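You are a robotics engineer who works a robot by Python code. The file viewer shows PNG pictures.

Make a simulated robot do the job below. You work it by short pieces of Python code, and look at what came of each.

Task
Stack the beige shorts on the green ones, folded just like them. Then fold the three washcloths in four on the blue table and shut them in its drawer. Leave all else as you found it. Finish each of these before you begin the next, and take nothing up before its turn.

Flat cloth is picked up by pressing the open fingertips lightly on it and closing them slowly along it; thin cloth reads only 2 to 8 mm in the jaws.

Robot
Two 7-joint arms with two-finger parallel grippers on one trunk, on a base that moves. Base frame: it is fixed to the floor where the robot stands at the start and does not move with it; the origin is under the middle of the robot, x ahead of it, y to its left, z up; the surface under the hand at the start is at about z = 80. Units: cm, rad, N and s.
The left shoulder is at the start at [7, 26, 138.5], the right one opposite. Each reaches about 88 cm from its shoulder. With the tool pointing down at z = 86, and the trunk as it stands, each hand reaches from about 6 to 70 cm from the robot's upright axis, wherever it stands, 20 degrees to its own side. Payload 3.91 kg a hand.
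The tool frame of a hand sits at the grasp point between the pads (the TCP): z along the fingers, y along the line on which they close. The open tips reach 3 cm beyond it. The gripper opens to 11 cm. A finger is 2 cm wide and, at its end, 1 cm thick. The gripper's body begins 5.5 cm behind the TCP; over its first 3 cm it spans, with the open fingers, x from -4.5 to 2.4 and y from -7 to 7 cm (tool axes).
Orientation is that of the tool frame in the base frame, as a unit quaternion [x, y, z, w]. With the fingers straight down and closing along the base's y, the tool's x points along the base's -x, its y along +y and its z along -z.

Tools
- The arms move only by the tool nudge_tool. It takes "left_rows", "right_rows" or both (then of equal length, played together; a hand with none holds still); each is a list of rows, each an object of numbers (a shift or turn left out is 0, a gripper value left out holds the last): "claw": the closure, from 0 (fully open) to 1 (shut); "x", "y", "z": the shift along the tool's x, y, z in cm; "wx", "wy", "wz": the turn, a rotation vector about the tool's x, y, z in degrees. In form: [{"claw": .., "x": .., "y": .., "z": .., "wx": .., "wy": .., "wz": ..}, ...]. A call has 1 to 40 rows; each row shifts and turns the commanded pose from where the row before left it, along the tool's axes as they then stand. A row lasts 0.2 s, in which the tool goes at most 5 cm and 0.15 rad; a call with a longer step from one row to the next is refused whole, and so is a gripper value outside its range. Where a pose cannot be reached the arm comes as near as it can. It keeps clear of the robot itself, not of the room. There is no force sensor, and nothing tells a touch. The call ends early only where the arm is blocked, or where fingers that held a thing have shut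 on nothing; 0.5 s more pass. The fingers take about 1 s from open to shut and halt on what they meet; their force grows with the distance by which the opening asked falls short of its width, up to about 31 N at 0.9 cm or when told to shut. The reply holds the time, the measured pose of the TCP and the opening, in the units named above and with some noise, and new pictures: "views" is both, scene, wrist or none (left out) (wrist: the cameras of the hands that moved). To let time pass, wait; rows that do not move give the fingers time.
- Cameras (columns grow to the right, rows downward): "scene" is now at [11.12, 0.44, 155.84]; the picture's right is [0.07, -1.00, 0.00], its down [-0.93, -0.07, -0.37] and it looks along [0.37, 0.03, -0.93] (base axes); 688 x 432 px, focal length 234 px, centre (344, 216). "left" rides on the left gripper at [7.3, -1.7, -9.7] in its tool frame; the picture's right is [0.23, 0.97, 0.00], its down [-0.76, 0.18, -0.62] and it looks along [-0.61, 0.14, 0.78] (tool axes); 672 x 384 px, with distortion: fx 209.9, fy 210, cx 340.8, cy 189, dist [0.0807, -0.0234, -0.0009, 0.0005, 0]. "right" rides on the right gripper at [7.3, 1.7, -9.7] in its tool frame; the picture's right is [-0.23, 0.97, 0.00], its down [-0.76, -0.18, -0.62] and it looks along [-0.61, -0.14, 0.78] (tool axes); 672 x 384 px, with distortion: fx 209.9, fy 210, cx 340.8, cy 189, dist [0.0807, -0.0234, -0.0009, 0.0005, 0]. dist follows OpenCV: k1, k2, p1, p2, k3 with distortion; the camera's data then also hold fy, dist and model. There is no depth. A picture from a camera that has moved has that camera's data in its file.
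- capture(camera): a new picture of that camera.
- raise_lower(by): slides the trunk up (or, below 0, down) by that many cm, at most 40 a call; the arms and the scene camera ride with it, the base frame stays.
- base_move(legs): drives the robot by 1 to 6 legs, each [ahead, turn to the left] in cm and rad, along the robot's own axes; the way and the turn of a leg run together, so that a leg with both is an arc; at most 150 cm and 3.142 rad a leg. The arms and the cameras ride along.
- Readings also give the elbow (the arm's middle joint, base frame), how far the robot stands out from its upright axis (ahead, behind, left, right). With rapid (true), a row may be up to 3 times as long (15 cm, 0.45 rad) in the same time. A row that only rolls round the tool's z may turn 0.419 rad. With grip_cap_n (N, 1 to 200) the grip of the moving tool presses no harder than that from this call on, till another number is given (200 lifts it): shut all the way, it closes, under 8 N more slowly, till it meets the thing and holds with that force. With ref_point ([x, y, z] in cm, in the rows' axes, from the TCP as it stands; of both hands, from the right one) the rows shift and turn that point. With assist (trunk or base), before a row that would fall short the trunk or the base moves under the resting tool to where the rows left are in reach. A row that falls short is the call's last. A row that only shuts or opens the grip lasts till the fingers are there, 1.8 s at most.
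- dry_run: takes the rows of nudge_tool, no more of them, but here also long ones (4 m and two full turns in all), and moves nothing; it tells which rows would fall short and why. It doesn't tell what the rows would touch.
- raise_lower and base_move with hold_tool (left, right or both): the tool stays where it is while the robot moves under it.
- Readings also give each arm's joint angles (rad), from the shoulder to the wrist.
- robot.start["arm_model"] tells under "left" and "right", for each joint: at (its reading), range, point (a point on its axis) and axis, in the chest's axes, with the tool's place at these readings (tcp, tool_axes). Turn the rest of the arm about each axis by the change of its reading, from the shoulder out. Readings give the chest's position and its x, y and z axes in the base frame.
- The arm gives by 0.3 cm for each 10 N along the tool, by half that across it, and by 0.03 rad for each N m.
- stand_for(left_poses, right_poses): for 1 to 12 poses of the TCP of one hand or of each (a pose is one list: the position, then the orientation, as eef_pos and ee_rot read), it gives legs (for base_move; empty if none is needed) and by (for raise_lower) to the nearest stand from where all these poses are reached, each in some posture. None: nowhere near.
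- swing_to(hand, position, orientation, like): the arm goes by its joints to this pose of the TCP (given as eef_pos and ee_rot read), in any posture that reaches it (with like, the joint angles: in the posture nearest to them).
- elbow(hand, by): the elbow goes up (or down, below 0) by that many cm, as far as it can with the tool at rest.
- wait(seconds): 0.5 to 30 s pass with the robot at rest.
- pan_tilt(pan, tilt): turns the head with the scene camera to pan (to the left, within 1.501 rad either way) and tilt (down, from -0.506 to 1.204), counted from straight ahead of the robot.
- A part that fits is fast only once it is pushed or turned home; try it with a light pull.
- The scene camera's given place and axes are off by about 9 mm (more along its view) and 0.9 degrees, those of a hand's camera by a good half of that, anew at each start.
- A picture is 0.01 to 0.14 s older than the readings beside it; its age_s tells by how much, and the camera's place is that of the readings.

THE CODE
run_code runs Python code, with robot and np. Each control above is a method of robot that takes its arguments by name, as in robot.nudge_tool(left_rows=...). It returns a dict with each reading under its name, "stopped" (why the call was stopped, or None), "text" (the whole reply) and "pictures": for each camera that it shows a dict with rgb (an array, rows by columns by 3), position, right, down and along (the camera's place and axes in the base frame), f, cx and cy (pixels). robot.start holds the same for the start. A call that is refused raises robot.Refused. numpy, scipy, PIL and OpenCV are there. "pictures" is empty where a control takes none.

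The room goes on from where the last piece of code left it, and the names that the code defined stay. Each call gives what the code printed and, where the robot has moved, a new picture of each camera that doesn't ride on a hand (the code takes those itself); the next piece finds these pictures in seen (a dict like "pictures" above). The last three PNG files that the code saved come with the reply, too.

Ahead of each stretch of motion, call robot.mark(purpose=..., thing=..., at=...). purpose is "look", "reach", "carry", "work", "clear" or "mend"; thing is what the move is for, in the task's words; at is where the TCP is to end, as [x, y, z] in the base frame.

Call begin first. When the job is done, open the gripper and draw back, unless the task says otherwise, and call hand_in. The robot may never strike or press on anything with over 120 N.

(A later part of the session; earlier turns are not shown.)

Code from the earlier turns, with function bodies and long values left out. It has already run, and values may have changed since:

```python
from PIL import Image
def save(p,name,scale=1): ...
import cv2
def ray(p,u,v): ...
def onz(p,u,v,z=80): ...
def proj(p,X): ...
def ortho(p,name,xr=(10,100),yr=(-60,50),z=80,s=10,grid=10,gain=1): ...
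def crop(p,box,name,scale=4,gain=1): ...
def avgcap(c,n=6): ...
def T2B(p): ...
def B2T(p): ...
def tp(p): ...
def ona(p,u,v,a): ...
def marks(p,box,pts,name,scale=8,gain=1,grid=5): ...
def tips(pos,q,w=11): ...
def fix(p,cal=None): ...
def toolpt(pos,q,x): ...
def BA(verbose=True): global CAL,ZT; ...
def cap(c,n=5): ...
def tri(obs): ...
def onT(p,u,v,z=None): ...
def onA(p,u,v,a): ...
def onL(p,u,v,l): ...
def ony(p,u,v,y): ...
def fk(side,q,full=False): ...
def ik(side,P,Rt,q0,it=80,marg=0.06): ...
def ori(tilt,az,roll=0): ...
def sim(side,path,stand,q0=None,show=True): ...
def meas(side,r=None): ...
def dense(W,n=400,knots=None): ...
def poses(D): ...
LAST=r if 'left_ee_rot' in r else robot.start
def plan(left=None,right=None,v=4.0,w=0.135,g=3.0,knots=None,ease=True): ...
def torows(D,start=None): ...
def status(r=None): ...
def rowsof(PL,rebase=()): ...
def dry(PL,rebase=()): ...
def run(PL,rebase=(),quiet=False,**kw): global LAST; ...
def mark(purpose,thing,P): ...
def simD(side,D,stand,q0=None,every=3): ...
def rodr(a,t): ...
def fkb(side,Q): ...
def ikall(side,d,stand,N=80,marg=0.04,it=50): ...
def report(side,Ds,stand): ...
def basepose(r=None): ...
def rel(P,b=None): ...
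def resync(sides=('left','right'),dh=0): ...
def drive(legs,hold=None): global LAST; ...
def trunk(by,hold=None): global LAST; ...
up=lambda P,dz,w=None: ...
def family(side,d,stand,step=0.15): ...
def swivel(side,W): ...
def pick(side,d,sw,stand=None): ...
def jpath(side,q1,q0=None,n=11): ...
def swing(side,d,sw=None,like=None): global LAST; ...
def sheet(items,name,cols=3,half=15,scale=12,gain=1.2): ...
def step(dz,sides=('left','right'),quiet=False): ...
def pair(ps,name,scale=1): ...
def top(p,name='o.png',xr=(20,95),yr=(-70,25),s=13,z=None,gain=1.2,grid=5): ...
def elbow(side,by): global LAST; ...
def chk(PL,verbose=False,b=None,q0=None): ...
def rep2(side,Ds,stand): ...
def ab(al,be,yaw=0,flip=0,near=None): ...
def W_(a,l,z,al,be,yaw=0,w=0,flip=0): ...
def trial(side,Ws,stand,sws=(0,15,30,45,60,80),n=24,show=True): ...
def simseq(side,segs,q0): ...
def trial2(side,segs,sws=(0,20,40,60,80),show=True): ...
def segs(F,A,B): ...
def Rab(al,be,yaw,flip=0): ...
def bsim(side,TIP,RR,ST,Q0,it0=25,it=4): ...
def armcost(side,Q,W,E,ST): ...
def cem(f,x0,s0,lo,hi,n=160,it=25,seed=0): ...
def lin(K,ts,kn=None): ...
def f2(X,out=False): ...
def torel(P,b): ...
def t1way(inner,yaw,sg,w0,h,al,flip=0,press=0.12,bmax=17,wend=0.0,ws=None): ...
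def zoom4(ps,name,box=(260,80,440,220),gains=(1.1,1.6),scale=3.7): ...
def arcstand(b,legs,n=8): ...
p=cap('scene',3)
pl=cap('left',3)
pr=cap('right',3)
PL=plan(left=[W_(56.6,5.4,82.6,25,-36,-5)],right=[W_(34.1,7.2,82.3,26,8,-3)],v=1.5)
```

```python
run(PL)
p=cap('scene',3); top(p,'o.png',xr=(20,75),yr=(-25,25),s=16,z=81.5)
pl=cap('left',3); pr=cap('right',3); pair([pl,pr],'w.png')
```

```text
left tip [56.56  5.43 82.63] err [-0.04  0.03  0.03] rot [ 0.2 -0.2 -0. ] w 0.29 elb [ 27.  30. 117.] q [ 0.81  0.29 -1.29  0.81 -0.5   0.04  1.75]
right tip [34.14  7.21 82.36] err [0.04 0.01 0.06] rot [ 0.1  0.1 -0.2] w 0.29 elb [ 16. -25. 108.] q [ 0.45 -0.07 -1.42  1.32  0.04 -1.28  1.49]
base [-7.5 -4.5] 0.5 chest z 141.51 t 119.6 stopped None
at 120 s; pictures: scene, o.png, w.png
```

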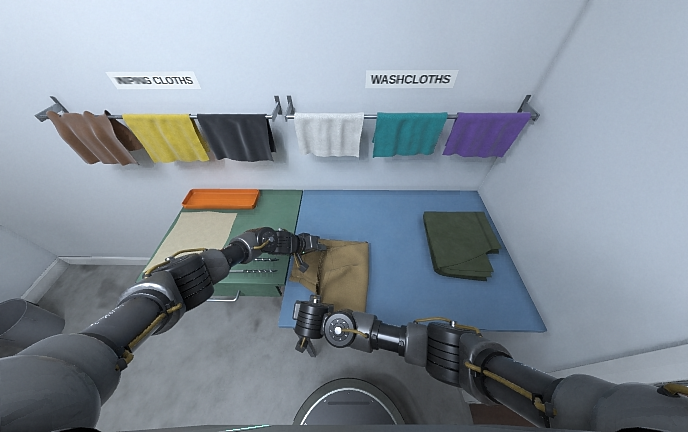

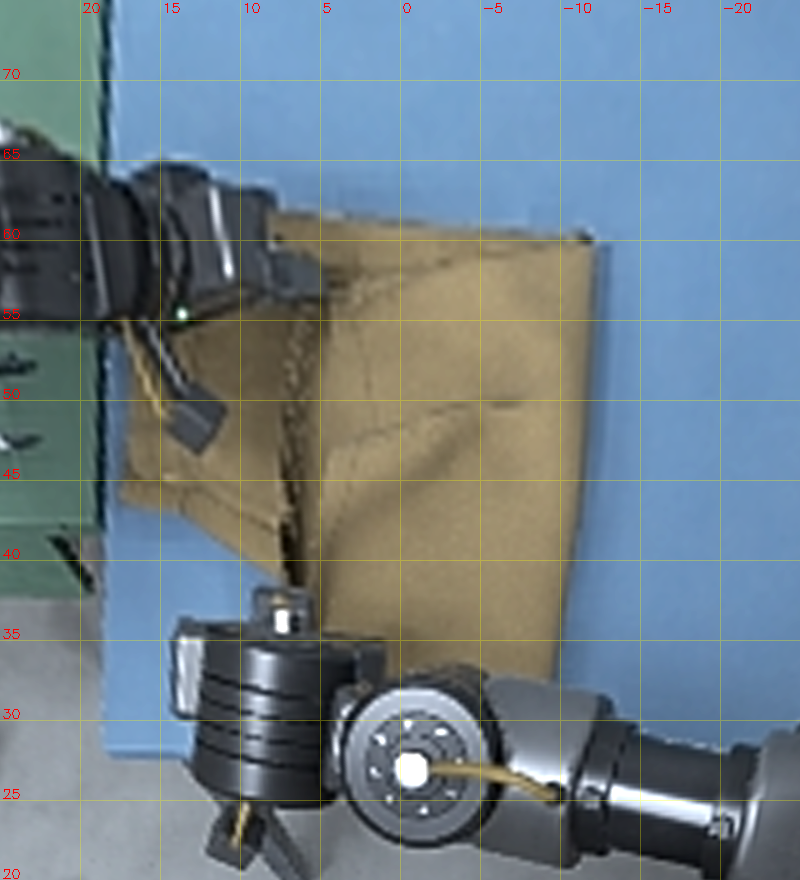

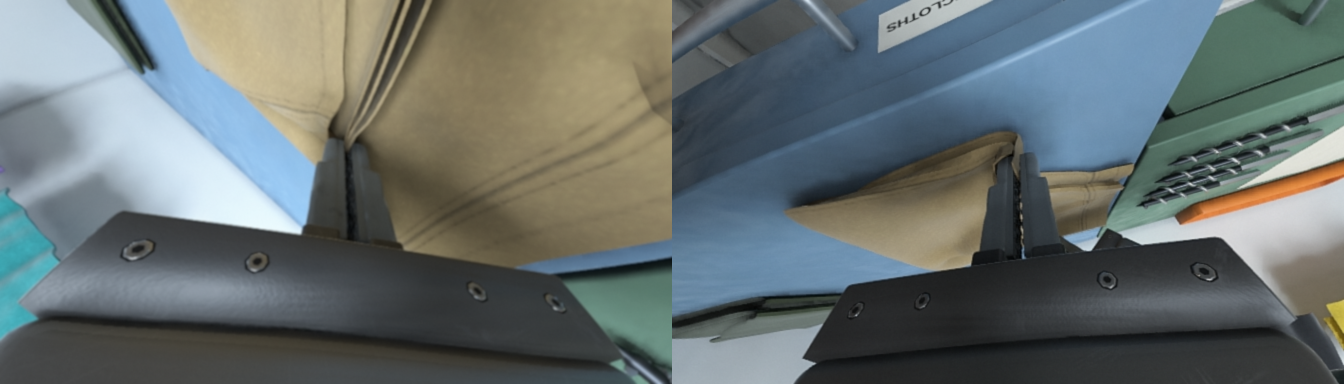

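```python
L=[W_(56.8,7.3,82.6,25,-22,-5,3.5),W_(57.1,11.3,82.6,25,-15,-5,3.5),W_(57.2,13.3,85.5,28,-12,-5,4),W_(57,13,92,30,-5,-5,5)]
Rr=[W_(34.2,8.9,82.4,26,14,-3,3.5),W_(34.4,12.2,82.6,26,23,-3,3.5),W_(34.2,13,85.5,26,27,-3,4),W_(33,9,92,26,30,-3,5)]
PL=plan(left=L,right=Rr,v=2.0,g=1.0)
print(chk(PL)); r=dry(PL)
for a,b in zip(PL['left'],PL['right']): print(a[[0,1,2,6]].round(1),b[[0,1,2,6]].round(1))
```

```text
left n 13 err 0.0 elbow l 30..36 zmin 117 end [ 29.  36. 122.] wrist lmin 16 amax 48 camz 90.8 j2min 0.29 margin j2 0.69 qend [ 0.97  0.47 -1.36  1.36 -0.77 -0.69  1.94]
right n 13 err 0.0 elbow l -30..-24 zmin 107 end [ 14. -30. 107.] wrist lmin -8 amax 24 camz 91.1 j2min -0.08 margin j2 0.32 qend [ 0.37  0.08 -1.28  1.73 -0.   -1.18  1.55]
  !! right arm may change posture
False
rows 13
every row is in reach
[56.6  5.4 82.6  0. ] [34.1  7.2 82.3  0. ]
[56.6  5.5 82.6  0.5] [34.1  7.3 82.3  0.5]
[56.6  5.7 82.6  1.4] [34.1  7.5 82.3  1.4]
[56.7  6.1 82.6  2.3] [34.1  7.8 82.3  2.3]
[56.7  6.7 82.6  3.3] [34.2  8.4 82.4  3.3]
[56.9  8.7 82.6  3.5] [34.3 10.1 82.4  3.5]
[57.1 10.6 82.6  3.5] [34.4 11.8 82.5  3.5]
[57.2 12.4 83.2  3.6] [34.4 12.7 83.3  3.6]
[57.2 13.2 84.9  3.9] [34.2 13.  84.9  3.9]
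[57.2 13.3 86.7  4.2] [34.  12.7 86.7  4.2]
[57.1 13.3 88.3  4.4] [33.8 11.7 88.3  4.4]
[57.1 13.2 89.8  4.7] [33.5 10.7 89.8  4.7]
[57.  13.1 91.3  4.9] [33.1  9.6 91.3  4.9]
[57. 13. 92.  5.] [33.  9. 92.  5.]
at 120 s; pictures: scene
```

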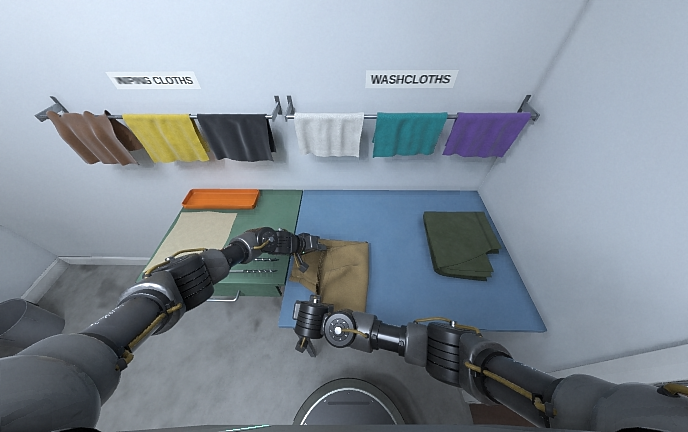

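```python
mark('clear','beige shorts',L[-1])
run({s:PL[s][:5] for s in PL},quiet=True)
run({s:PL[s][4:] for s in PL})
p=cap('scene',3); top(p,'o.png',xr=(20,75),yr=(-25,25),s=16,z=81.5)
pl=cap('left',3); pr=cap('right',3); pair([pl,pr],'w.png')
```

```text
left tip [56.93 12.92 92.02] err [-0.07 -0.08  0.02] rot [-0.2  0.1 -0.1] w 5.02 elb [ 29.  37. 122.] q [ 0.98  0.47 -1.38  1.37 -0.76 -0.69  1.95]
right tip [32.97  8.99 92.  ] err [-0.03 -0.01 -0.  ] rot [-0.1 -0.3 -0.2] w 4.88 elb [ 15. -30. 107.] q [ 0.38  0.08 -1.29  1.73  0.01 -1.19  1.56]
base [-7.5 -4.5] 0.5 chest z 141.51 t 124.4 stopped None
at 124 s; pictures: scene, o.png, w.png
```

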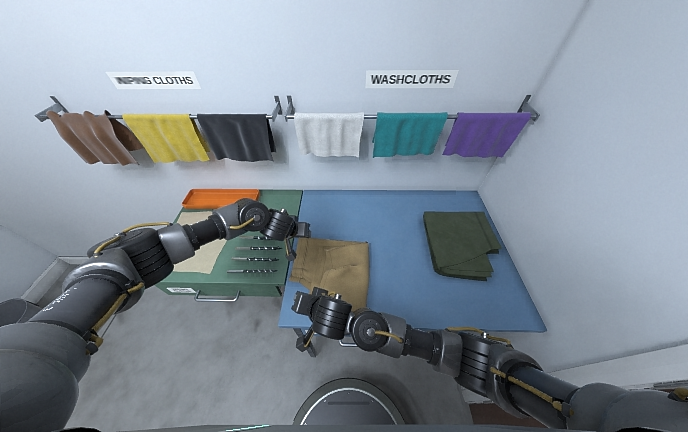

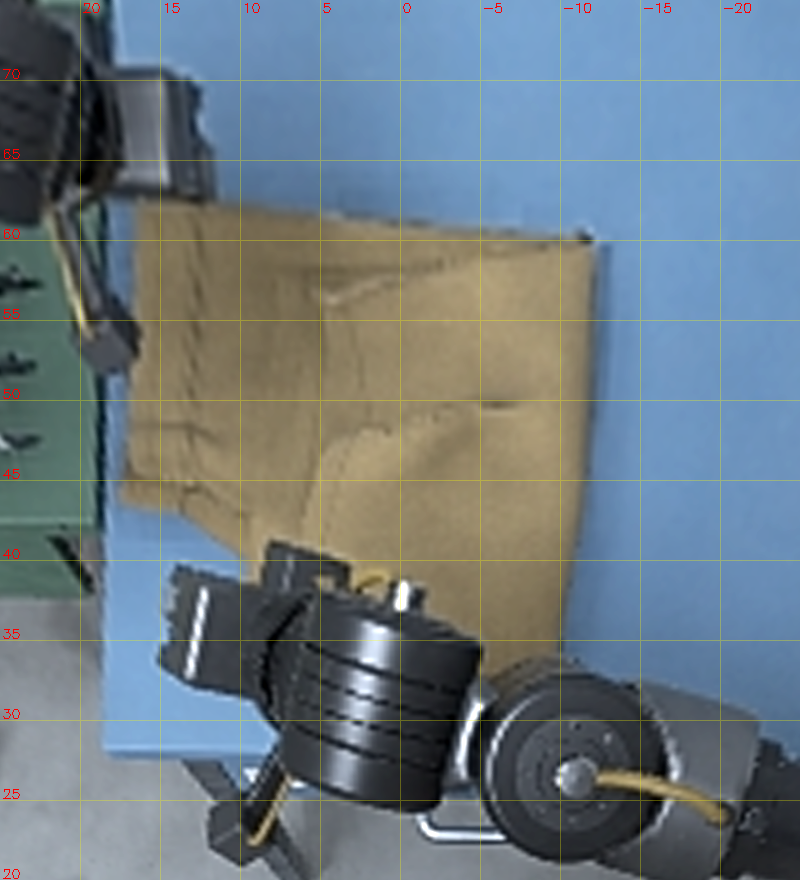

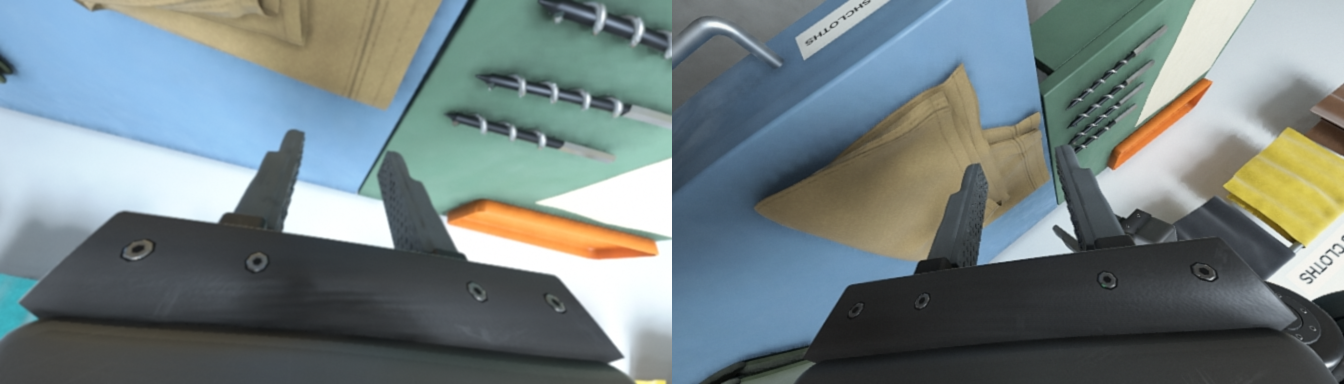

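```python
pr=cap('right',8); pl=cap('left',8); p=cap('scene',8)
def crop(p,box,name,scale=3,gain=1.0):
    x0,y0,x1,y1=box; im=p['rgb'][y0:y1,x0:x1]; im=cv2.resize(np.clip(im.astype(float)*gain,0,255).astype(np.uint8),None,fx=scale,fy=scale,interpolation=cv2.INTER_CUBIC)
    Image.fromarray(im).save(name)
crop(pr,(60,40,400,280),'a.png',3.5,1.3)
crop(pl,(80,0,460,140),'b.png',3,1.2)
crop(p,(280,225,390,320),'c.png',9,1.2)
```

```text
at 124 s; pictures: a.png, b.png, c.png
```

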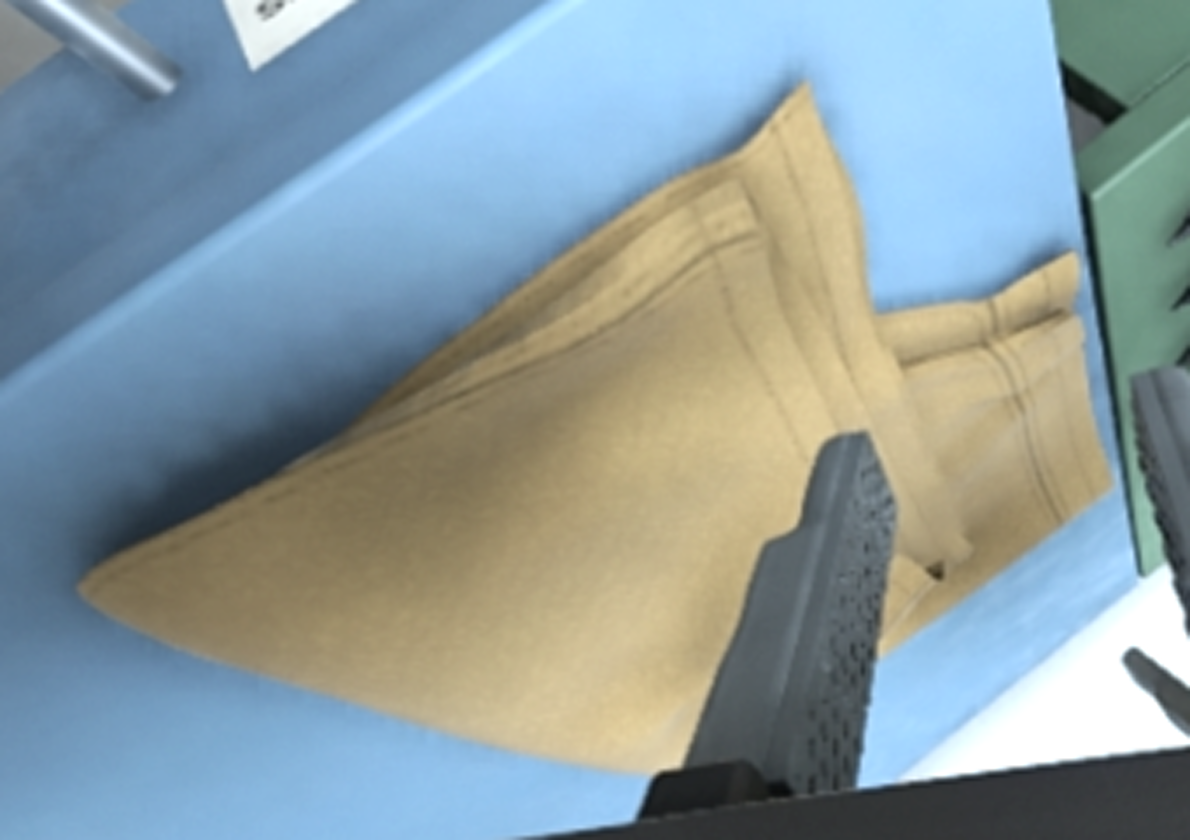

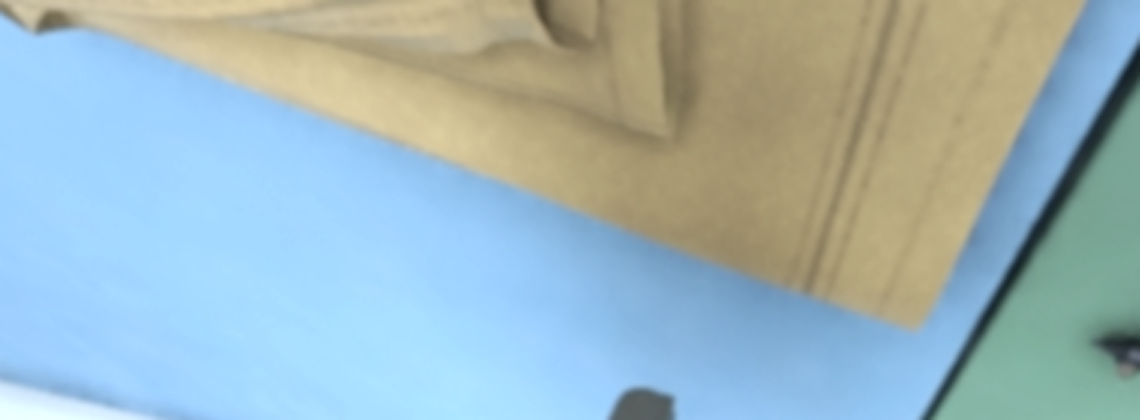

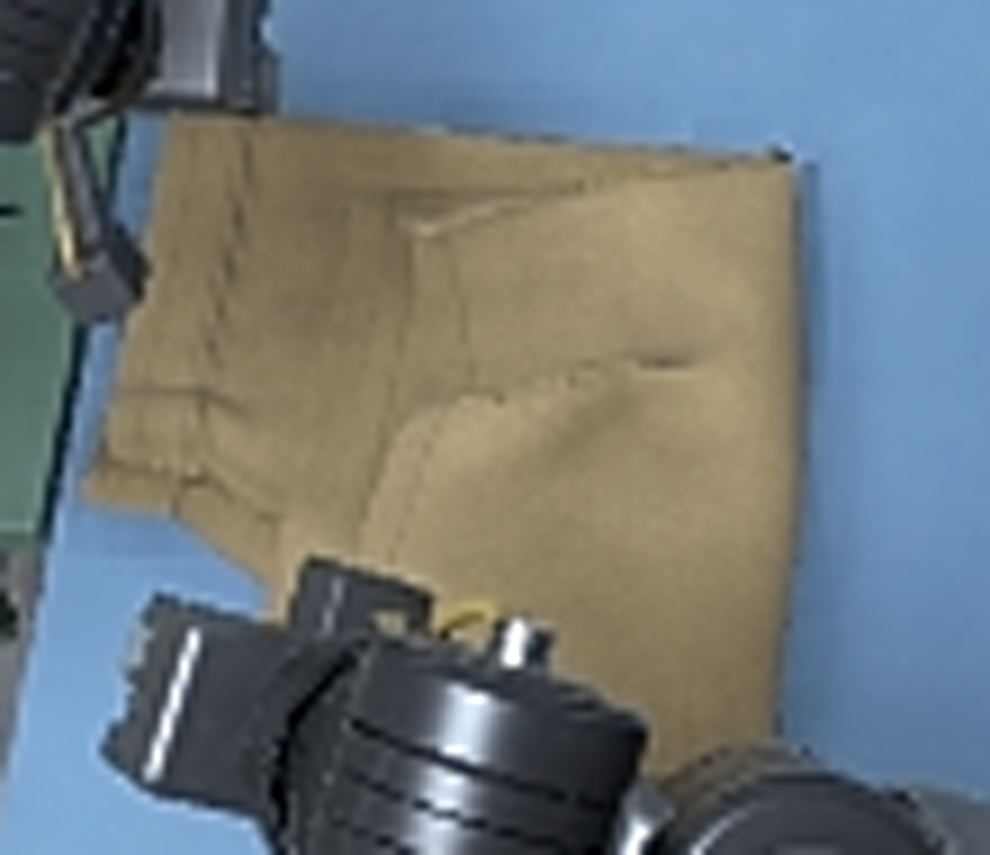

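```python
top(p,'o.png',xr=(35,85),yr=(-70,-25),s=20,z=82.3,gain=2.0)
ortho(tp(fix(pr)),'o2.png',xr=(22,62),yr=(-22,20),z=81.3,s=20,grid=5,gain=1.2)
```

```text
at 124 s; pictures: o.png, o2.png
```

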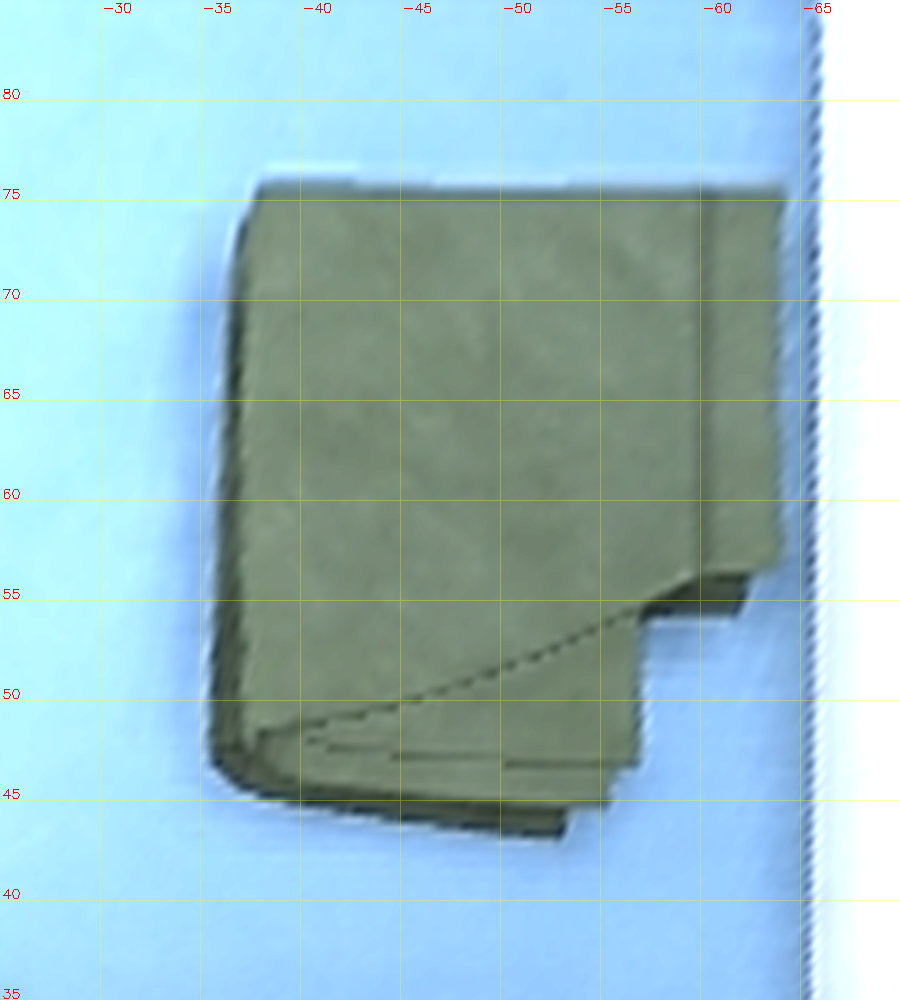

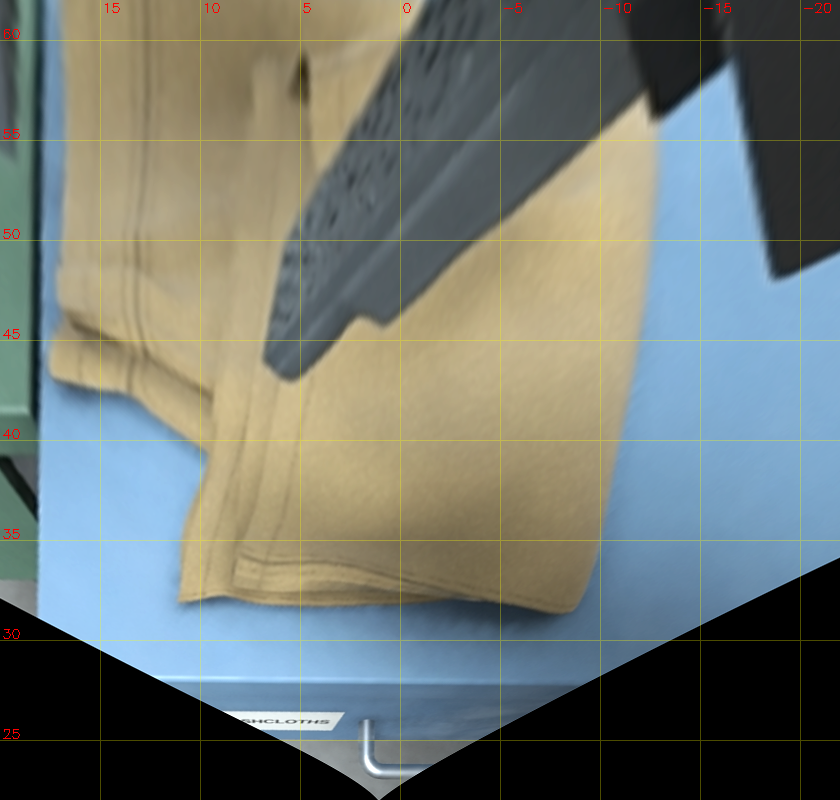

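```python
import time
def arcs(S,d,t):
    """batch arc: S (N,4), d (N), t deg (N)"""
    tr=np.radians(t); c=d*np.sinc(tr/2/np.pi); h=np.radians(S[:,2])+tr/2
    return np.stack([S[:,0]+c*np.cos(h),S[:,1]+c*np.sin(h),S[:,2]+t,S[:,3]],1)
def ride(K,S0,S1):
    """K (N,6)=[a,l,z,al,be,yaw] carried from stand S0 to S1"""
    t=np.radians(S1[:,2]-S0[:,2]); d=K[:,:2]-S0[:,:2]; o=K.copy()
    o[:,0]=S1[:,0]+d[:,0]*np.cos(t)-d[:,1]*np.sin(t); o[:,1]=S1[:,1]+d[:,0]*np.sin(t)+d[:,1]*np.cos(t); o[:,5]+=np.degrees(t); return o
def segsim(side,K,S,Q0,n=4,flip=0):
    ts=np.linspace(0,K.shape[1]-1,(K.shape[1]-1)*n+1); D=lin(K,ts); ST=np.repeat(S[:,None],len(ts),1)
    Q,W,E=bsim(side,D[...,:3],Rab(D[...,3],D[...,4],D[...,5],flip),ST,Q0,it0=4,it=3)
    return Q,W,E,ST
def KK(N,*rows): return np.stack([np.stack([np.broadcast_to(np.asarray(v,float),(N,)) for v in r],1) for r in rows],1)
S0=basepose(); q00={s:np.array(LAST[s+'_joint angles']) for s in ('left','right')}
K0={'left':[57,13,92,30,-5,-5],'right':[33,9,92,26,30,-5]}
G={'left':(55,-8.5),'right':(36,-6.8)}
def cost(X,show=False):
    N=len(X); d1,t1,d2,t2,la,ll=X[:,:6].T; S=np.tile(S0,(N,1)); S1=arcs(S,d1,t1); S2=arcs(S1,d2,t2); c=0
    for j,s in enumerate(('left','right')):
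        a1,b1,a2,b2,a3,b3,a4,b4=X[:,6+8*j:14+8*j].T; sg=1 if s=='left' else -1; ga,gl=G[s]
        k0=ride(np.tile(np.array(K0[s],float),(N,1)),S,S1)
        yw=-t2/2
        K=KK(N,k0.T,[ga,gl-3,88,a1,12,-5],[ga,gl-3,81,a1,12,-5],[ga,gl,81,a1,b1,-5],[la+sg*9.5*np.cos(np.radians(yw)),ll+sg*9.5*np.sin(np.radians(yw)),110,a2,b2,yw])
        Q,W,E,ST=segsim(s,K,S1,np.tile(q00[s],(N,1)),5); c=c+armcost(s,Q,W,E,ST)
        k1=ride(K[:,-1],S1,S2); da=70.7 if s=='left' else 51.7
        K2=KK(N,k1.T,[da,-63,110,a3,b3,0],[da,-40,84.5,a4,b4,0])
        Q2,W2,E2,ST2=segsim(s,K2,S2,Q[:,-1],8); c=c+armcost(s,Q2,W2,E2,ST2)
        c=c+2e-4*((a1-15)**2+(a2-20)**2*.3+(a3-20)**2*.3+(a4-20)**2*.5+(b1-25)**2*2+(b3+25)**2+(b4+35)**2+(a1-a2)**2+(a2-a3)**2+(a3-a4)**2)
        if show:
            print(s); print(K[0].round(0)); print(K2[0].round(0))
            for q,w,e in list(zip(Q[0],W[0],E[0]))[::5]+list(zip(Q2[0],W2[0],E2[0]))[::4]: print('  ',q.round(2),w[3].round(0),w[5].round(0),round(e,2))
    c=c+np.maximum(0,S2[:,0]-5)**2*.1+np.maximum(0,-13-S2[:,1])**2*.1+1e-3*t2**2
    if show: print(S1[0].round(1),S2[0].round(1))
    return c
x0=[3,-35,14,-5,46,-15]+[30,17,30,-10,30,-25,30,-30]+[20,25,25,10,25,-15,25,-25]
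s0=[4,8,4,6,4,8]+[8]*16
lo=[-8,-60,0,-25,35,-40]+[0,12,0,-40,0,-50,0,-45]*2; hi=[15,-10,25,15,62,5]+[42,35,50,35,50,-5,42,-10]*2
t=time.time(); best=cem(cost,x0,s0,lo,hi,n=160,it=22); print(best[0],time.time()-t); print(best[1].round(1)); cost(best[1][None],True)
```

```text
1.4487015726754955 3.6291110515594482
[  4.4 -30.4  10.7 -10.7  50.8 -19.5  41.7  18.9  49.1 -23.7  27.8 -42.2  28.8 -30.2  32.4  22.5  47.1 -17.3  32.8 -29.6  40.3 -16.7]
left
[[ 61. -23.  92.  30.  -5. -35.]
 [ 55. -12.  88.  42.  12.  -5.]
 [ 55. -12.  81.  42.  12.  -5.]
 [ 55.  -8.  81.  42.  19.  -5.]
 [ 60. -19. 110.  49. -24.   5.]]
[[ 65. -36. 110.  49. -24.  -5.]
 [ 71. -63. 110.  28. -42.   0.]
 [ 71. -40.  84.  29. -30.   0.]]
   [ 0.98  0.47 -1.38  1.36 -0.76 -0.69  1.95] [ 49.  11. 122.] [ 53. -15. 111.] 0.0
   [ 0.66  0.41 -1.22  1.53 -0.96 -1.56  2.38] [ 42.  13. 114.] [ 40. -14. 104.] 0.0
   [ 0.8   0.35 -1.65  1.3  -0.69 -1.33  2.47] [ 43.   9. 116.] [ 40. -14.  97.] 0.0
   [ 0.75  0.36 -1.58  1.29 -0.79 -1.41  2.44] [ 43.  10. 115.] [ 40. -13.  97.] 0.0
   [ 0.59  0.35 -0.61  1.95 -0.95 -1.68  2.33] [ 41.  12. 113.] [ 43. -14. 123.] 0.0
   [ 0.59  0.35 -0.61  1.95 -0.95 -1.68  2.33] [ 52.  -2. 113.] [ 49. -29. 123.] 0.0
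   [ 0.93  0.27 -0.89  1.49 -0.76 -1.28  2.48] [ 56. -10. 121.] [ 55. -40. 124.] 0.0
   [ 1.14  0.03 -0.99  0.81 -0.48 -0.76  2.32] [ 53. -20. 127.] [ 60. -50. 124.] 0.0
   [ 0.91  0.27 -1.11  1.1  -0.4  -0.8   2.34] [ 55. -11. 120.] [ 60. -40. 113.] 0.0
   [ 0.74  0.4  -1.26  1.1  -0.2  -0.69  2.27] [ 55.  -3. 116.] [ 60. -30. 101.] 0.0
right
[[ 38. -14.  92.  26.  30. -35.]
 [ 36. -10.  88.  32.  12.  -5.]
 [ 36. -10.  81.  32.  12.  -5.]
 [ 36.  -7.  81.  32.  22.  -5.]
 [ 41. -20. 110.  47. -17.   5.]]
[[ 47. -35. 110.  47. -17.  -5.]
 [ 52. -63. 110.  33. -30.   0.]
 [ 52. -40.  84.  40. -17.   0.]]
   [ 0.39  0.08 -1.32  1.72  0.07 -1.2   1.57] [  3. -39. 107.] [ 25. -17. 109.] 0.0
   [ 0.49  0.02 -1.5   1.6  -0.13 -1.18  1.36] [  7. -38. 108.] [ 24. -13. 106.] 0.0
   [ 0.49 -0.01 -1.64  1.36 -0.   -0.98  1.36] [  7. -37. 108.] [ 24. -13.  99.] 0.0
   [ 0.45 -0.01 -1.59  1.34 -0.02 -0.8   1.41] [  6. -36. 107.] [ 24. -13.  98.] 0.0
   [ 0.68  0.05 -1.26  2.04 -0.34 -1.71  0.93] [ 12. -43. 113.] [ 25. -17. 124.] 0.0
   [ 0.68  0.05 -1.26  2.04 -0.34 -1.71  0.93] [ 13. -51. 113.] [ 31. -29. 124.] 0.0
   [ 0.54  0.06 -0.77  1.92 -0.34 -1.6   0.34] [ 10. -50. 110.] [ 35. -41. 125.] 0.0
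   [ 0.65  0.06 -0.5   1.62 -0.42 -1.47  0.07] [ 12. -53. 113.] [ 40. -54. 126.] 0.0
   [ 0.58  0.15 -1.    1.56 -0.12 -1.22  0.32] [  9. -53. 111.] [ 39. -45. 113.] 0.0
   [ 0.51  0.02 -1.35  1.23  0.21 -0.9   0.42] [ 10. -47. 109.] [ 37. -35. 101.] 0.0
[ -3.2  -5.3 -30.  141.5] [  5.5 -11.5 -40.7 141.5]
at 124 s; pictures: none, as the robot has not moved
```

```python
G={'left':(54,-8.4),'right':(36.5,-6.8)}
def cost(X,show=False):
    N=len(X); d1,t1,d2,t2,la,ll=X[:,:6].T; S=np.tile(S0,(N,1)); S1=arcs(S,d1,t1); S2=arcs(S1,d2,t2); c=0
    for j,s in enumerate(('left','right')):
        a1,b1,a2,b2,a3,b3,a4,b4=X[:,6+8*j:14+8*j].T; sg=1 if s=='left' else -1; ga,gl=G[s]
        k0=ride(np.tile(np.array(K0[s],float),(N,1)),S,S1)
        yw=-t2/2
        K=KK(N,k0.T,[ga,gl-3,88,a1,14,-5],[ga,gl-3,81,a1,14,-5],[ga,gl,81,a1,b1,-5],[la+sg*8.8*np.cos(np.radians(yw)),ll+sg*8.8*np.sin(np.radians(yw)),109,a2,b2,yw])
        Q,W,E,ST=segsim(s,K,S1,np.tile(q00[s],(N,1)),5); c=c+armcost(s,Q,W,E,ST)
        k1=ride(K[:,-1],S1,S2); da=69.5 if s=='left' else 52
        K2=KK(N,k1.T,[da,-63,109,a3,b3,0],[da,-40,84.5,a4,b4,0])
        Q2,W2,E2,ST2=segsim(s,K2,S2,Q[:,-1],8); c=c+armcost(s,Q2,W2,E2,ST2)
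        if s=='right': c=c+np.maximum(0,-48-W2[:,:,3,1].min(1))**2*0.05+np.maximum(0,0.12-Q2[:,:12,1].min(1))**2*100
        c=c+2e-4*((a1-15)**2+(a2-20)**2*.3+(a3-20)**2*.3+(a4-20)**2*.5+(b1-25)**2*2+(b3+25)**2*.5+(b4+30)**2*.5+(a1-a2)**2+(a2-a3)**2+(a3-a4)**2+(b2-b3)**2*.5)
        if show:
            print(s); print(K[0].round(0)); print(K2[0].round(0))
            for q,w,e in list(zip(Q[0],W[0],E[0]))[::5]+list(zip(Q2[0],W2[0],E2[0]))[::4]: print('  ',q.round(2),w[3].round(0),w[5].round(0),round(e,2))
    c=c+np.maximum(0,S2[:,0]-6)**2*.1+np.maximum(0,-13-S2[:,1])**2*.1+1e-3*t2**2
    if show: print(S1[0].round(1),S2[0].round(1))
    return c
res=[cem(cost,best[1],s0,lo,hi,n=240,it=35,seed=k) for k in range(3)]
print([round(r[0],2) for r in res]); best=min(res,key=lambda r:r[0]); print(best[1].round(1)); cost(best[1][None],True)
```

```text
[np.float64(1.4), np.float64(1.35), np.float64(1.36)]
[  5.9 -23.2   9.7 -15.9  52.1 -22.4  38.4  19.6  42.5 -36.   22.5 -49.8  25.6 -29.8  31.9  17.7  41.9 -18.7  40.1 -28.3  40.9 -12.2]
left
[[ 64. -15.  92.  30.  -5. -28.]
 [ 54. -11.  88.  38.  14.  -5.]
 [ 54. -11.  81.  38.  14.  -5.]
 [ 54.  -8.  81.  38.  20.  -5.]
 [ 61. -21. 109.  43. -36.   8.]]
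[[ 62. -43. 109.  43. -36.  -8.]
 [ 70. -63. 109.  22. -50.   0.]
 [ 70. -40.  84.  26. -30.   0.]]
   [ 0.98  0.47 -1.38  1.36 -0.76 -0.69  1.95] [ 48.  18. 122.] [ 55.  -8. 111.] 0.0
   [ 0.67  0.23 -1.18  1.42 -1.14 -1.58  2.4 ] [ 39.  12. 113.] [ 40. -14. 105.] 0.0
   [ 0.8   0.19 -1.63  1.2  -0.81 -1.3   2.45] [ 41.   9. 115.] [ 40. -14.  98.] 0.0
   [ 0.77  0.21 -1.58  1.2  -0.9  -1.38  2.44] [ 41.  10. 114.] [ 40. -13.  97.] 0.0
   [ 0.88  0.37 -1.07  1.82 -0.86 -1.38  2.75] [ 46.  15. 120.] [ 45. -14. 122.] 0.0
   [ 0.88  0.37 -1.07  1.82 -0.86 -1.38  2.75] [ 58.  -4. 120.] [ 49. -31. 122.] 0.0
   [ 1.07  0.27 -1.22  1.42 -0.58 -0.99  2.68] [ 59. -10. 124.] [ 55. -39. 123.] 0.0
   [ 1.17  0.02 -1.2   0.8  -0.43 -0.52  2.53] [ 55. -18. 128.] [ 61. -47. 122.] 0.0
   [ 0.99  0.23 -1.31  1.07 -0.4  -0.65  2.53] [ 57. -10. 122.] [ 61. -39. 112.] 0.0
   [ 0.84  0.35 -1.44  1.08 -0.29 -0.65  2.46] [ 56.  -4. 117.] [ 60. -30. 102.] 0.0
right
[[ 41.  -9.  92.  26.  30. -28.]
 [ 36. -10.  88.  32.  14.  -5.]
 [ 36. -10.  81.  32.  14.  -5.]
 [ 36.  -7.  81.  32.  18.  -5.]
 [ 43. -24. 109.  42. -19.   8.]]
[[ 45. -40. 109.  42. -19.  -8.]
 [ 52. -63. 109.  40. -28.   0.]
 [ 52. -40.  84.  41. -12.   0.]]
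   [ 0.39  0.08 -1.32  1.72  0.07 -1.2   1.57] [  9. -38. 107.] [ 28. -13. 109.] 0.0
   [ 0.48  0.14 -1.51  1.72 -0.04 -1.22  1.41] [ 10. -41. 108.] [ 25. -13. 106.] 0.0
   [ 0.48  0.11 -1.64  1.48  0.08 -1.01  1.41] [ 10. -40. 108.] [ 25. -13.  99.] 0.0
   [ 0.46  0.06 -1.64  1.44  0.09 -0.96  1.43] [ 10. -38. 107.] [ 24. -11.  99.] 0.0
   [ 0.53  0.14 -1.01  2.13 -0.33 -1.77  0.72] [ 13. -43. 110.] [ 28. -20. 125.] 0.0
   [ 0.53  0.14 -1.01  2.13 -0.33 -1.77  0.72] [ 10. -50. 110.] [ 31. -33. 125.] 0.0
   [ 0.46  0.15 -0.65  1.98 -0.31 -1.54  0.26] [  8. -50. 109.] [ 35. -44. 124.] 0.0
   [ 0.52  0.1  -0.34  1.71 -0.44 -1.33 -0.03] [ 11. -50. 110.] [ 38. -55. 124.] 0.0
   [ 0.43  0.17 -0.79  1.63 -0.05 -1.13  0.11] [  7. -49. 108.] [ 38. -46. 112.] 0.0
   [ 0.34  0.04 -1.02  1.31  0.17 -0.85  0.16] [  8. -43. 106.] [ 38. -36. 101.] 0.0
[ -1.6  -5.4 -22.8 141.5] [  6.7 -10.3 -38.7 141.5]
at 124 s; pictures: none, as the robot has not moved
```

```python
mark('reach','beige shorts',W_(54,-11,88,38,14,-5))
drive([[5.5,float(np.radians(-24))]])
p=cap('scene',5); top(p,'o.png',xr=(25,70),yr=(-25,22),s=18,z=81.5)
pl=cap('left',4); pr=cap('right',4); pair([pl,pr],'w.png')
```

```text
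left tip [ 64.02 -14.97  91.97] err [0. 0. 0.] rot [ 0. -0. -0.] w 5.02 elb [ 47.  18. 122.] q [ 0.98  0.47 -1.38  1.37 -0.76 -0.69  1.95]
right tip [40.42 -9.14 91.99] err [0. 0. 0.] rot [-0. -0. -0.] w 4.88 elb [  8. -38. 106.] q [ 0.38  0.08 -1.29  1.73  0.01 -1.18  1.55]
base [-1.7 -5. ] -22.7 chest z 141.51 t 126.5 stopped None
at 126 s; pictures: scene, o.png, w.png
```

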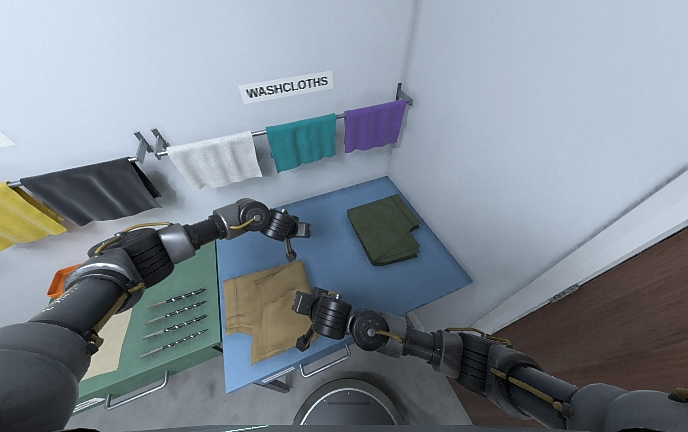

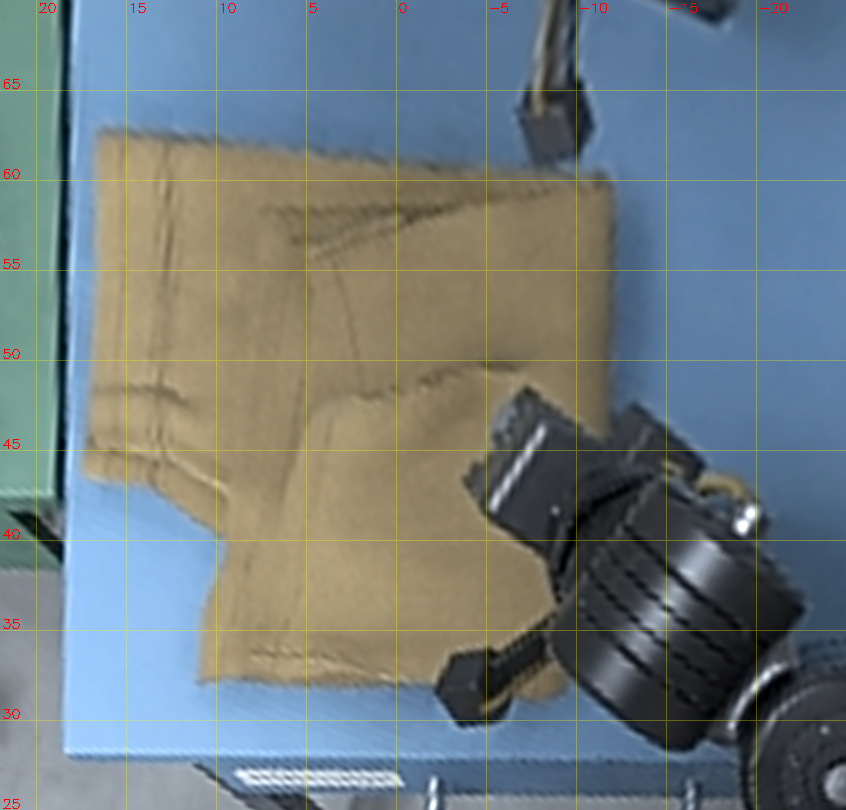

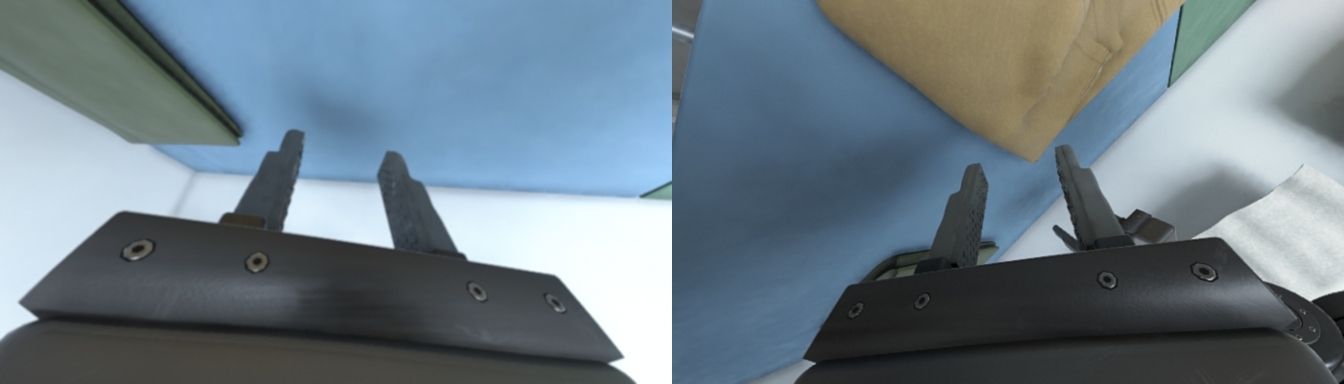

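```python
TL=t1way((54.2,-7.9),-5,1,6.5,1.2,36,bmax=20,press=0.05)
TR=t1way((36.7,-6.0),-5,1,6.5,1.2,30,bmax=22,press=0.05)
print(np.round(TL[0],1),np.round(TL[-1],1)); print(np.round(TR[0],1),np.round(TR[-1],1))
PL=plan(left=[up(TL[0],5.5),up(TL[0],0.7)],right=[up(TR[0],5.5),up(TR[0],0.7)],v=3)
ok=chk(PL); r=dry(PL)
if ok and 'every row' in r['text']:
    mark('reach','beige shorts',TL[0]); run(PL)
    pl=cap('left',4); pr=cap('right',4); pair([pl,pr],'w.png')
```

```text
[ 53.9 -11.1  81.1  37.2   8.7  17.    6.5] [54.2 -8.5 81.4 40.5 20.2 31.8  0. ]
[36.4 -9.2 81.  31.5 12.  19.7  6.5] [36.7 -6.6 81.3 36.6 28.  38.9  0. ]
left n 7 err 0.0 elbow l 12..18 zmin 114 end [ 42.  12. 115.] wrist lmin -13 amax 56 camz 87.6 j2min 0.26 margin j5 0.46 qend [ 0.78  0.26 -1.55  1.29 -0.77 -1.29  2.4 ]
right n 7 err 0.0 elbow l -39..-38 zmin 107 end [ 11. -38. 108.] wrist lmin -20 amax 27 camz 89.6 j2min 0.06 margin j2 0.46 qend [ 0.48  0.06 -1.6   1.48 -0.01 -1.11  1.41]
rows 7
every row is in reach
left tip [ 53.99 -10.98  81.78] err [0.07 0.1  0.01] rot [ 0.1 -0.1  0.1] w 6.52 elb [ 41.  12. 115.] q [ 0.78  0.26 -1.54  1.29 -0.76 -1.29  2.37]
right tip [36.39 -9.15 81.67] err [-0.04  0.04 -0.  ] rot [-0.2 -0.1  0. ] w 6.58 elb [ 11. -38. 108.] q [ 0.48  0.06 -1.59  1.48  0.01 -1.12  1.4 ]
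base [-1.7 -5. ] -22.7 chest z 141.54 t 128.6 stopped None
at 129 s; pictures: scene, w.png
```

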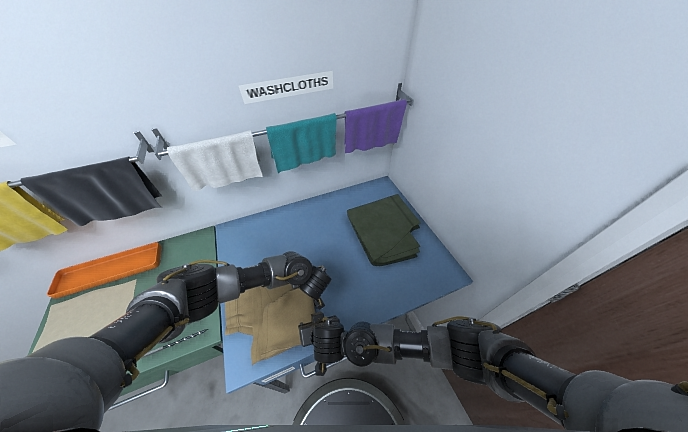

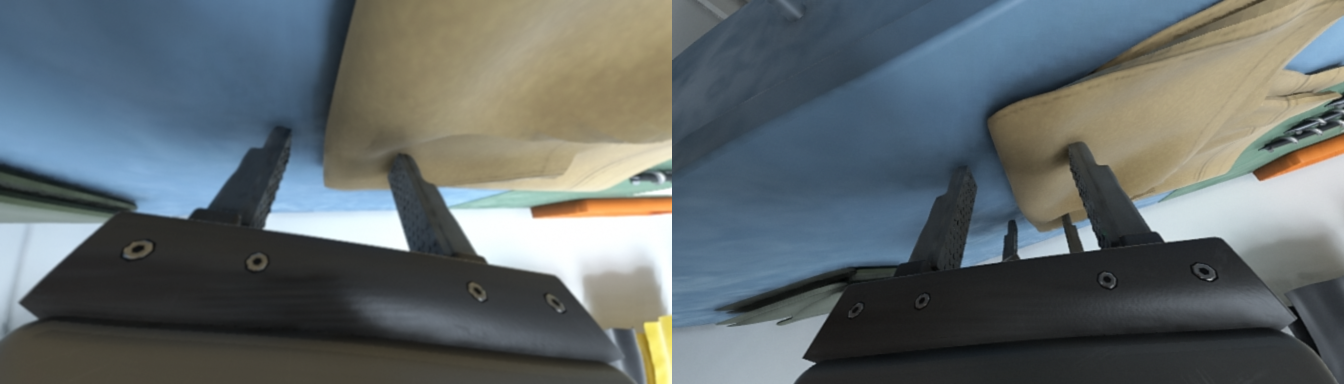

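```python
step(-0.7)
pl=cap('left',3); pr=cap('right',3); pair([pl,pr],'w.png')
```

```text
left tip [ 53.94 -10.98  81.27] err [0.02 0.1  0.2 ] rot [ 0.1 -0.1  0.1] w 6.5 elb [ 41.  12. 115.] q [ 0.78  0.25 -1.57  1.27 -0.73 -1.27  2.36]
right tip [36.38 -9.16 81.19] err [-0.04  0.03  0.21] rot [-0.5 -0.3 -0.1] w 6.56 elb [ 11. -38. 108.] q [ 0.48  0.06 -1.6   1.46  0.02 -1.1   1.39]
base [-1.7 -5. ] -22.7 chest z 141.55 t 129.2 stopped None
at 129 s; pictures: scene, w.png
```

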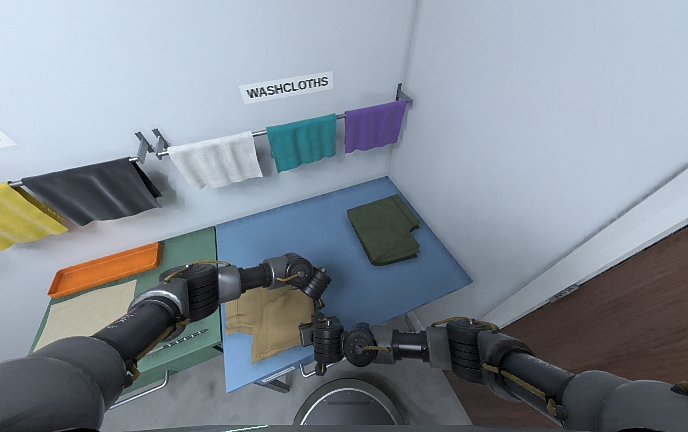

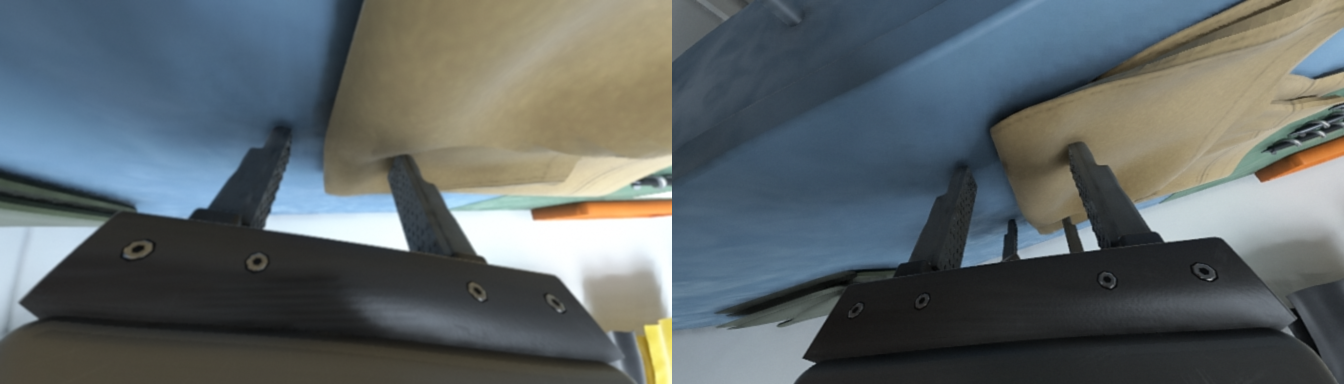

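```python
PL=plan(left=TL[1:],right=TR[1:],g=0.55,ease=False)
ok=chk(PL); n=len(PL['left']); k=int(np.argmin(np.abs(PL['left'][:,6]-3.0))); print(n,k)
run({s:PL[s][:k+1] for s in PL})
pl=cap('left',3); pr=cap('right',3); pair([pl,pr],'w.png')
```

```text
left n 12 err 0.0 elbow l 10..12 zmin 114 end [ 40.  11. 114.] wrist lmin -14 amax 44 camz 86.4 j2min 0.20 margin j5 0.59 qend [ 0.74  0.22 -1.46  1.19 -0.88 -1.4   2.32]
right n 12 err 0.0 elbow l -39..-38 zmin 107 end [  9. -38. 107.] wrist lmin -20 amax 25 camz 88.8 j2min 0.06 margin j2 0.46 qend [ 0.43  0.08 -1.52  1.44 -0.02 -0.88  1.44]
13 6
left tip [53.93 -9.69 81.36] err [-0.13 -0.26  0.26] rot [-0.3 -0.3 -0.2] w 3.28 elb [ 40.  10. 114.] q [ 0.74  0.2  -1.48  1.18 -0.84 -1.39  2.31]
right tip [36.42 -7.92 81.31] err [-0.14 -0.4   0.31] rot [-0.4  0.1 -0.3] w 3.29 elb [  9. -39. 107.] q [ 0.44  0.09 -1.55  1.46 -0.02 -0.93  1.45]
base [-1.7 -5. ] -22.7 chest z 141.58 t 130.9 stopped None
at 131 s; pictures: scene, w.png
```

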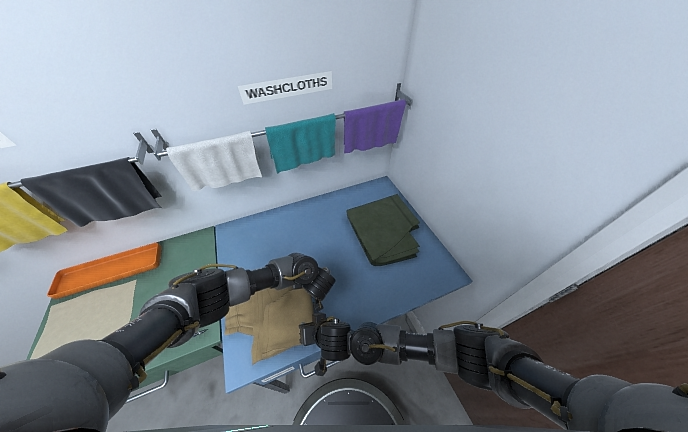

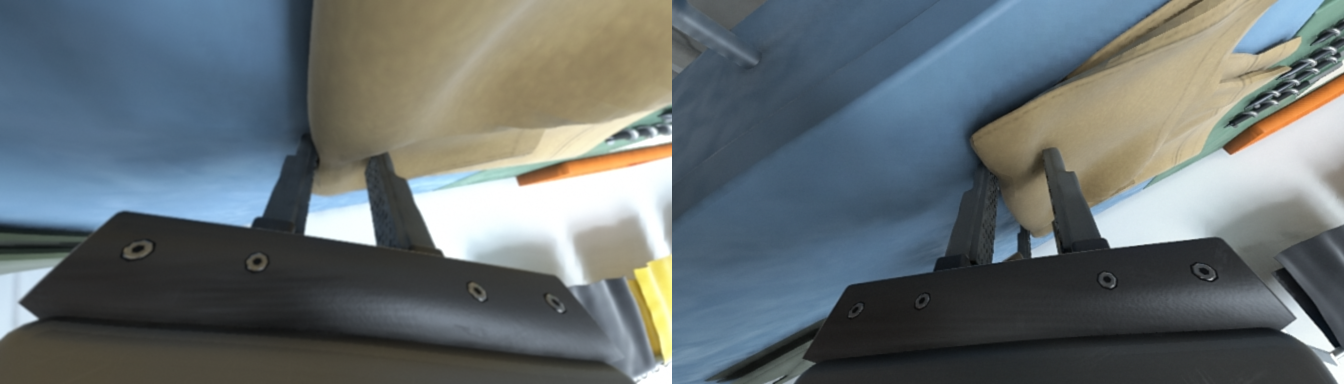

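```python
run({s:PL[s][k:] for s in PL})
pl=cap('left',3); pr=cap('right',3); pair([pl,pr],'w.png')
```

```text
left tip [54.1  -8.33 81.66] err [-0.05  0.13  0.23] rot [ 0.3 -0.5  0.2] w 1.0 elb [ 40.  11. 114.] q [ 0.73  0.22 -1.45  1.21 -0.87 -1.42  2.31]
right tip [36.57 -6.46 81.49] err [-0.08  0.09  0.16] rot [ 0.1 -0.3 -0.1] w 1.06 elb [  9. -38. 107.] q [ 0.43  0.08 -1.54  1.45 -0.01 -0.89  1.45]
base [-1.7 -5. ] -22.7 chest z 141.56 t 133.6 stopped None
at 134 s; pictures: scene, w.png
```

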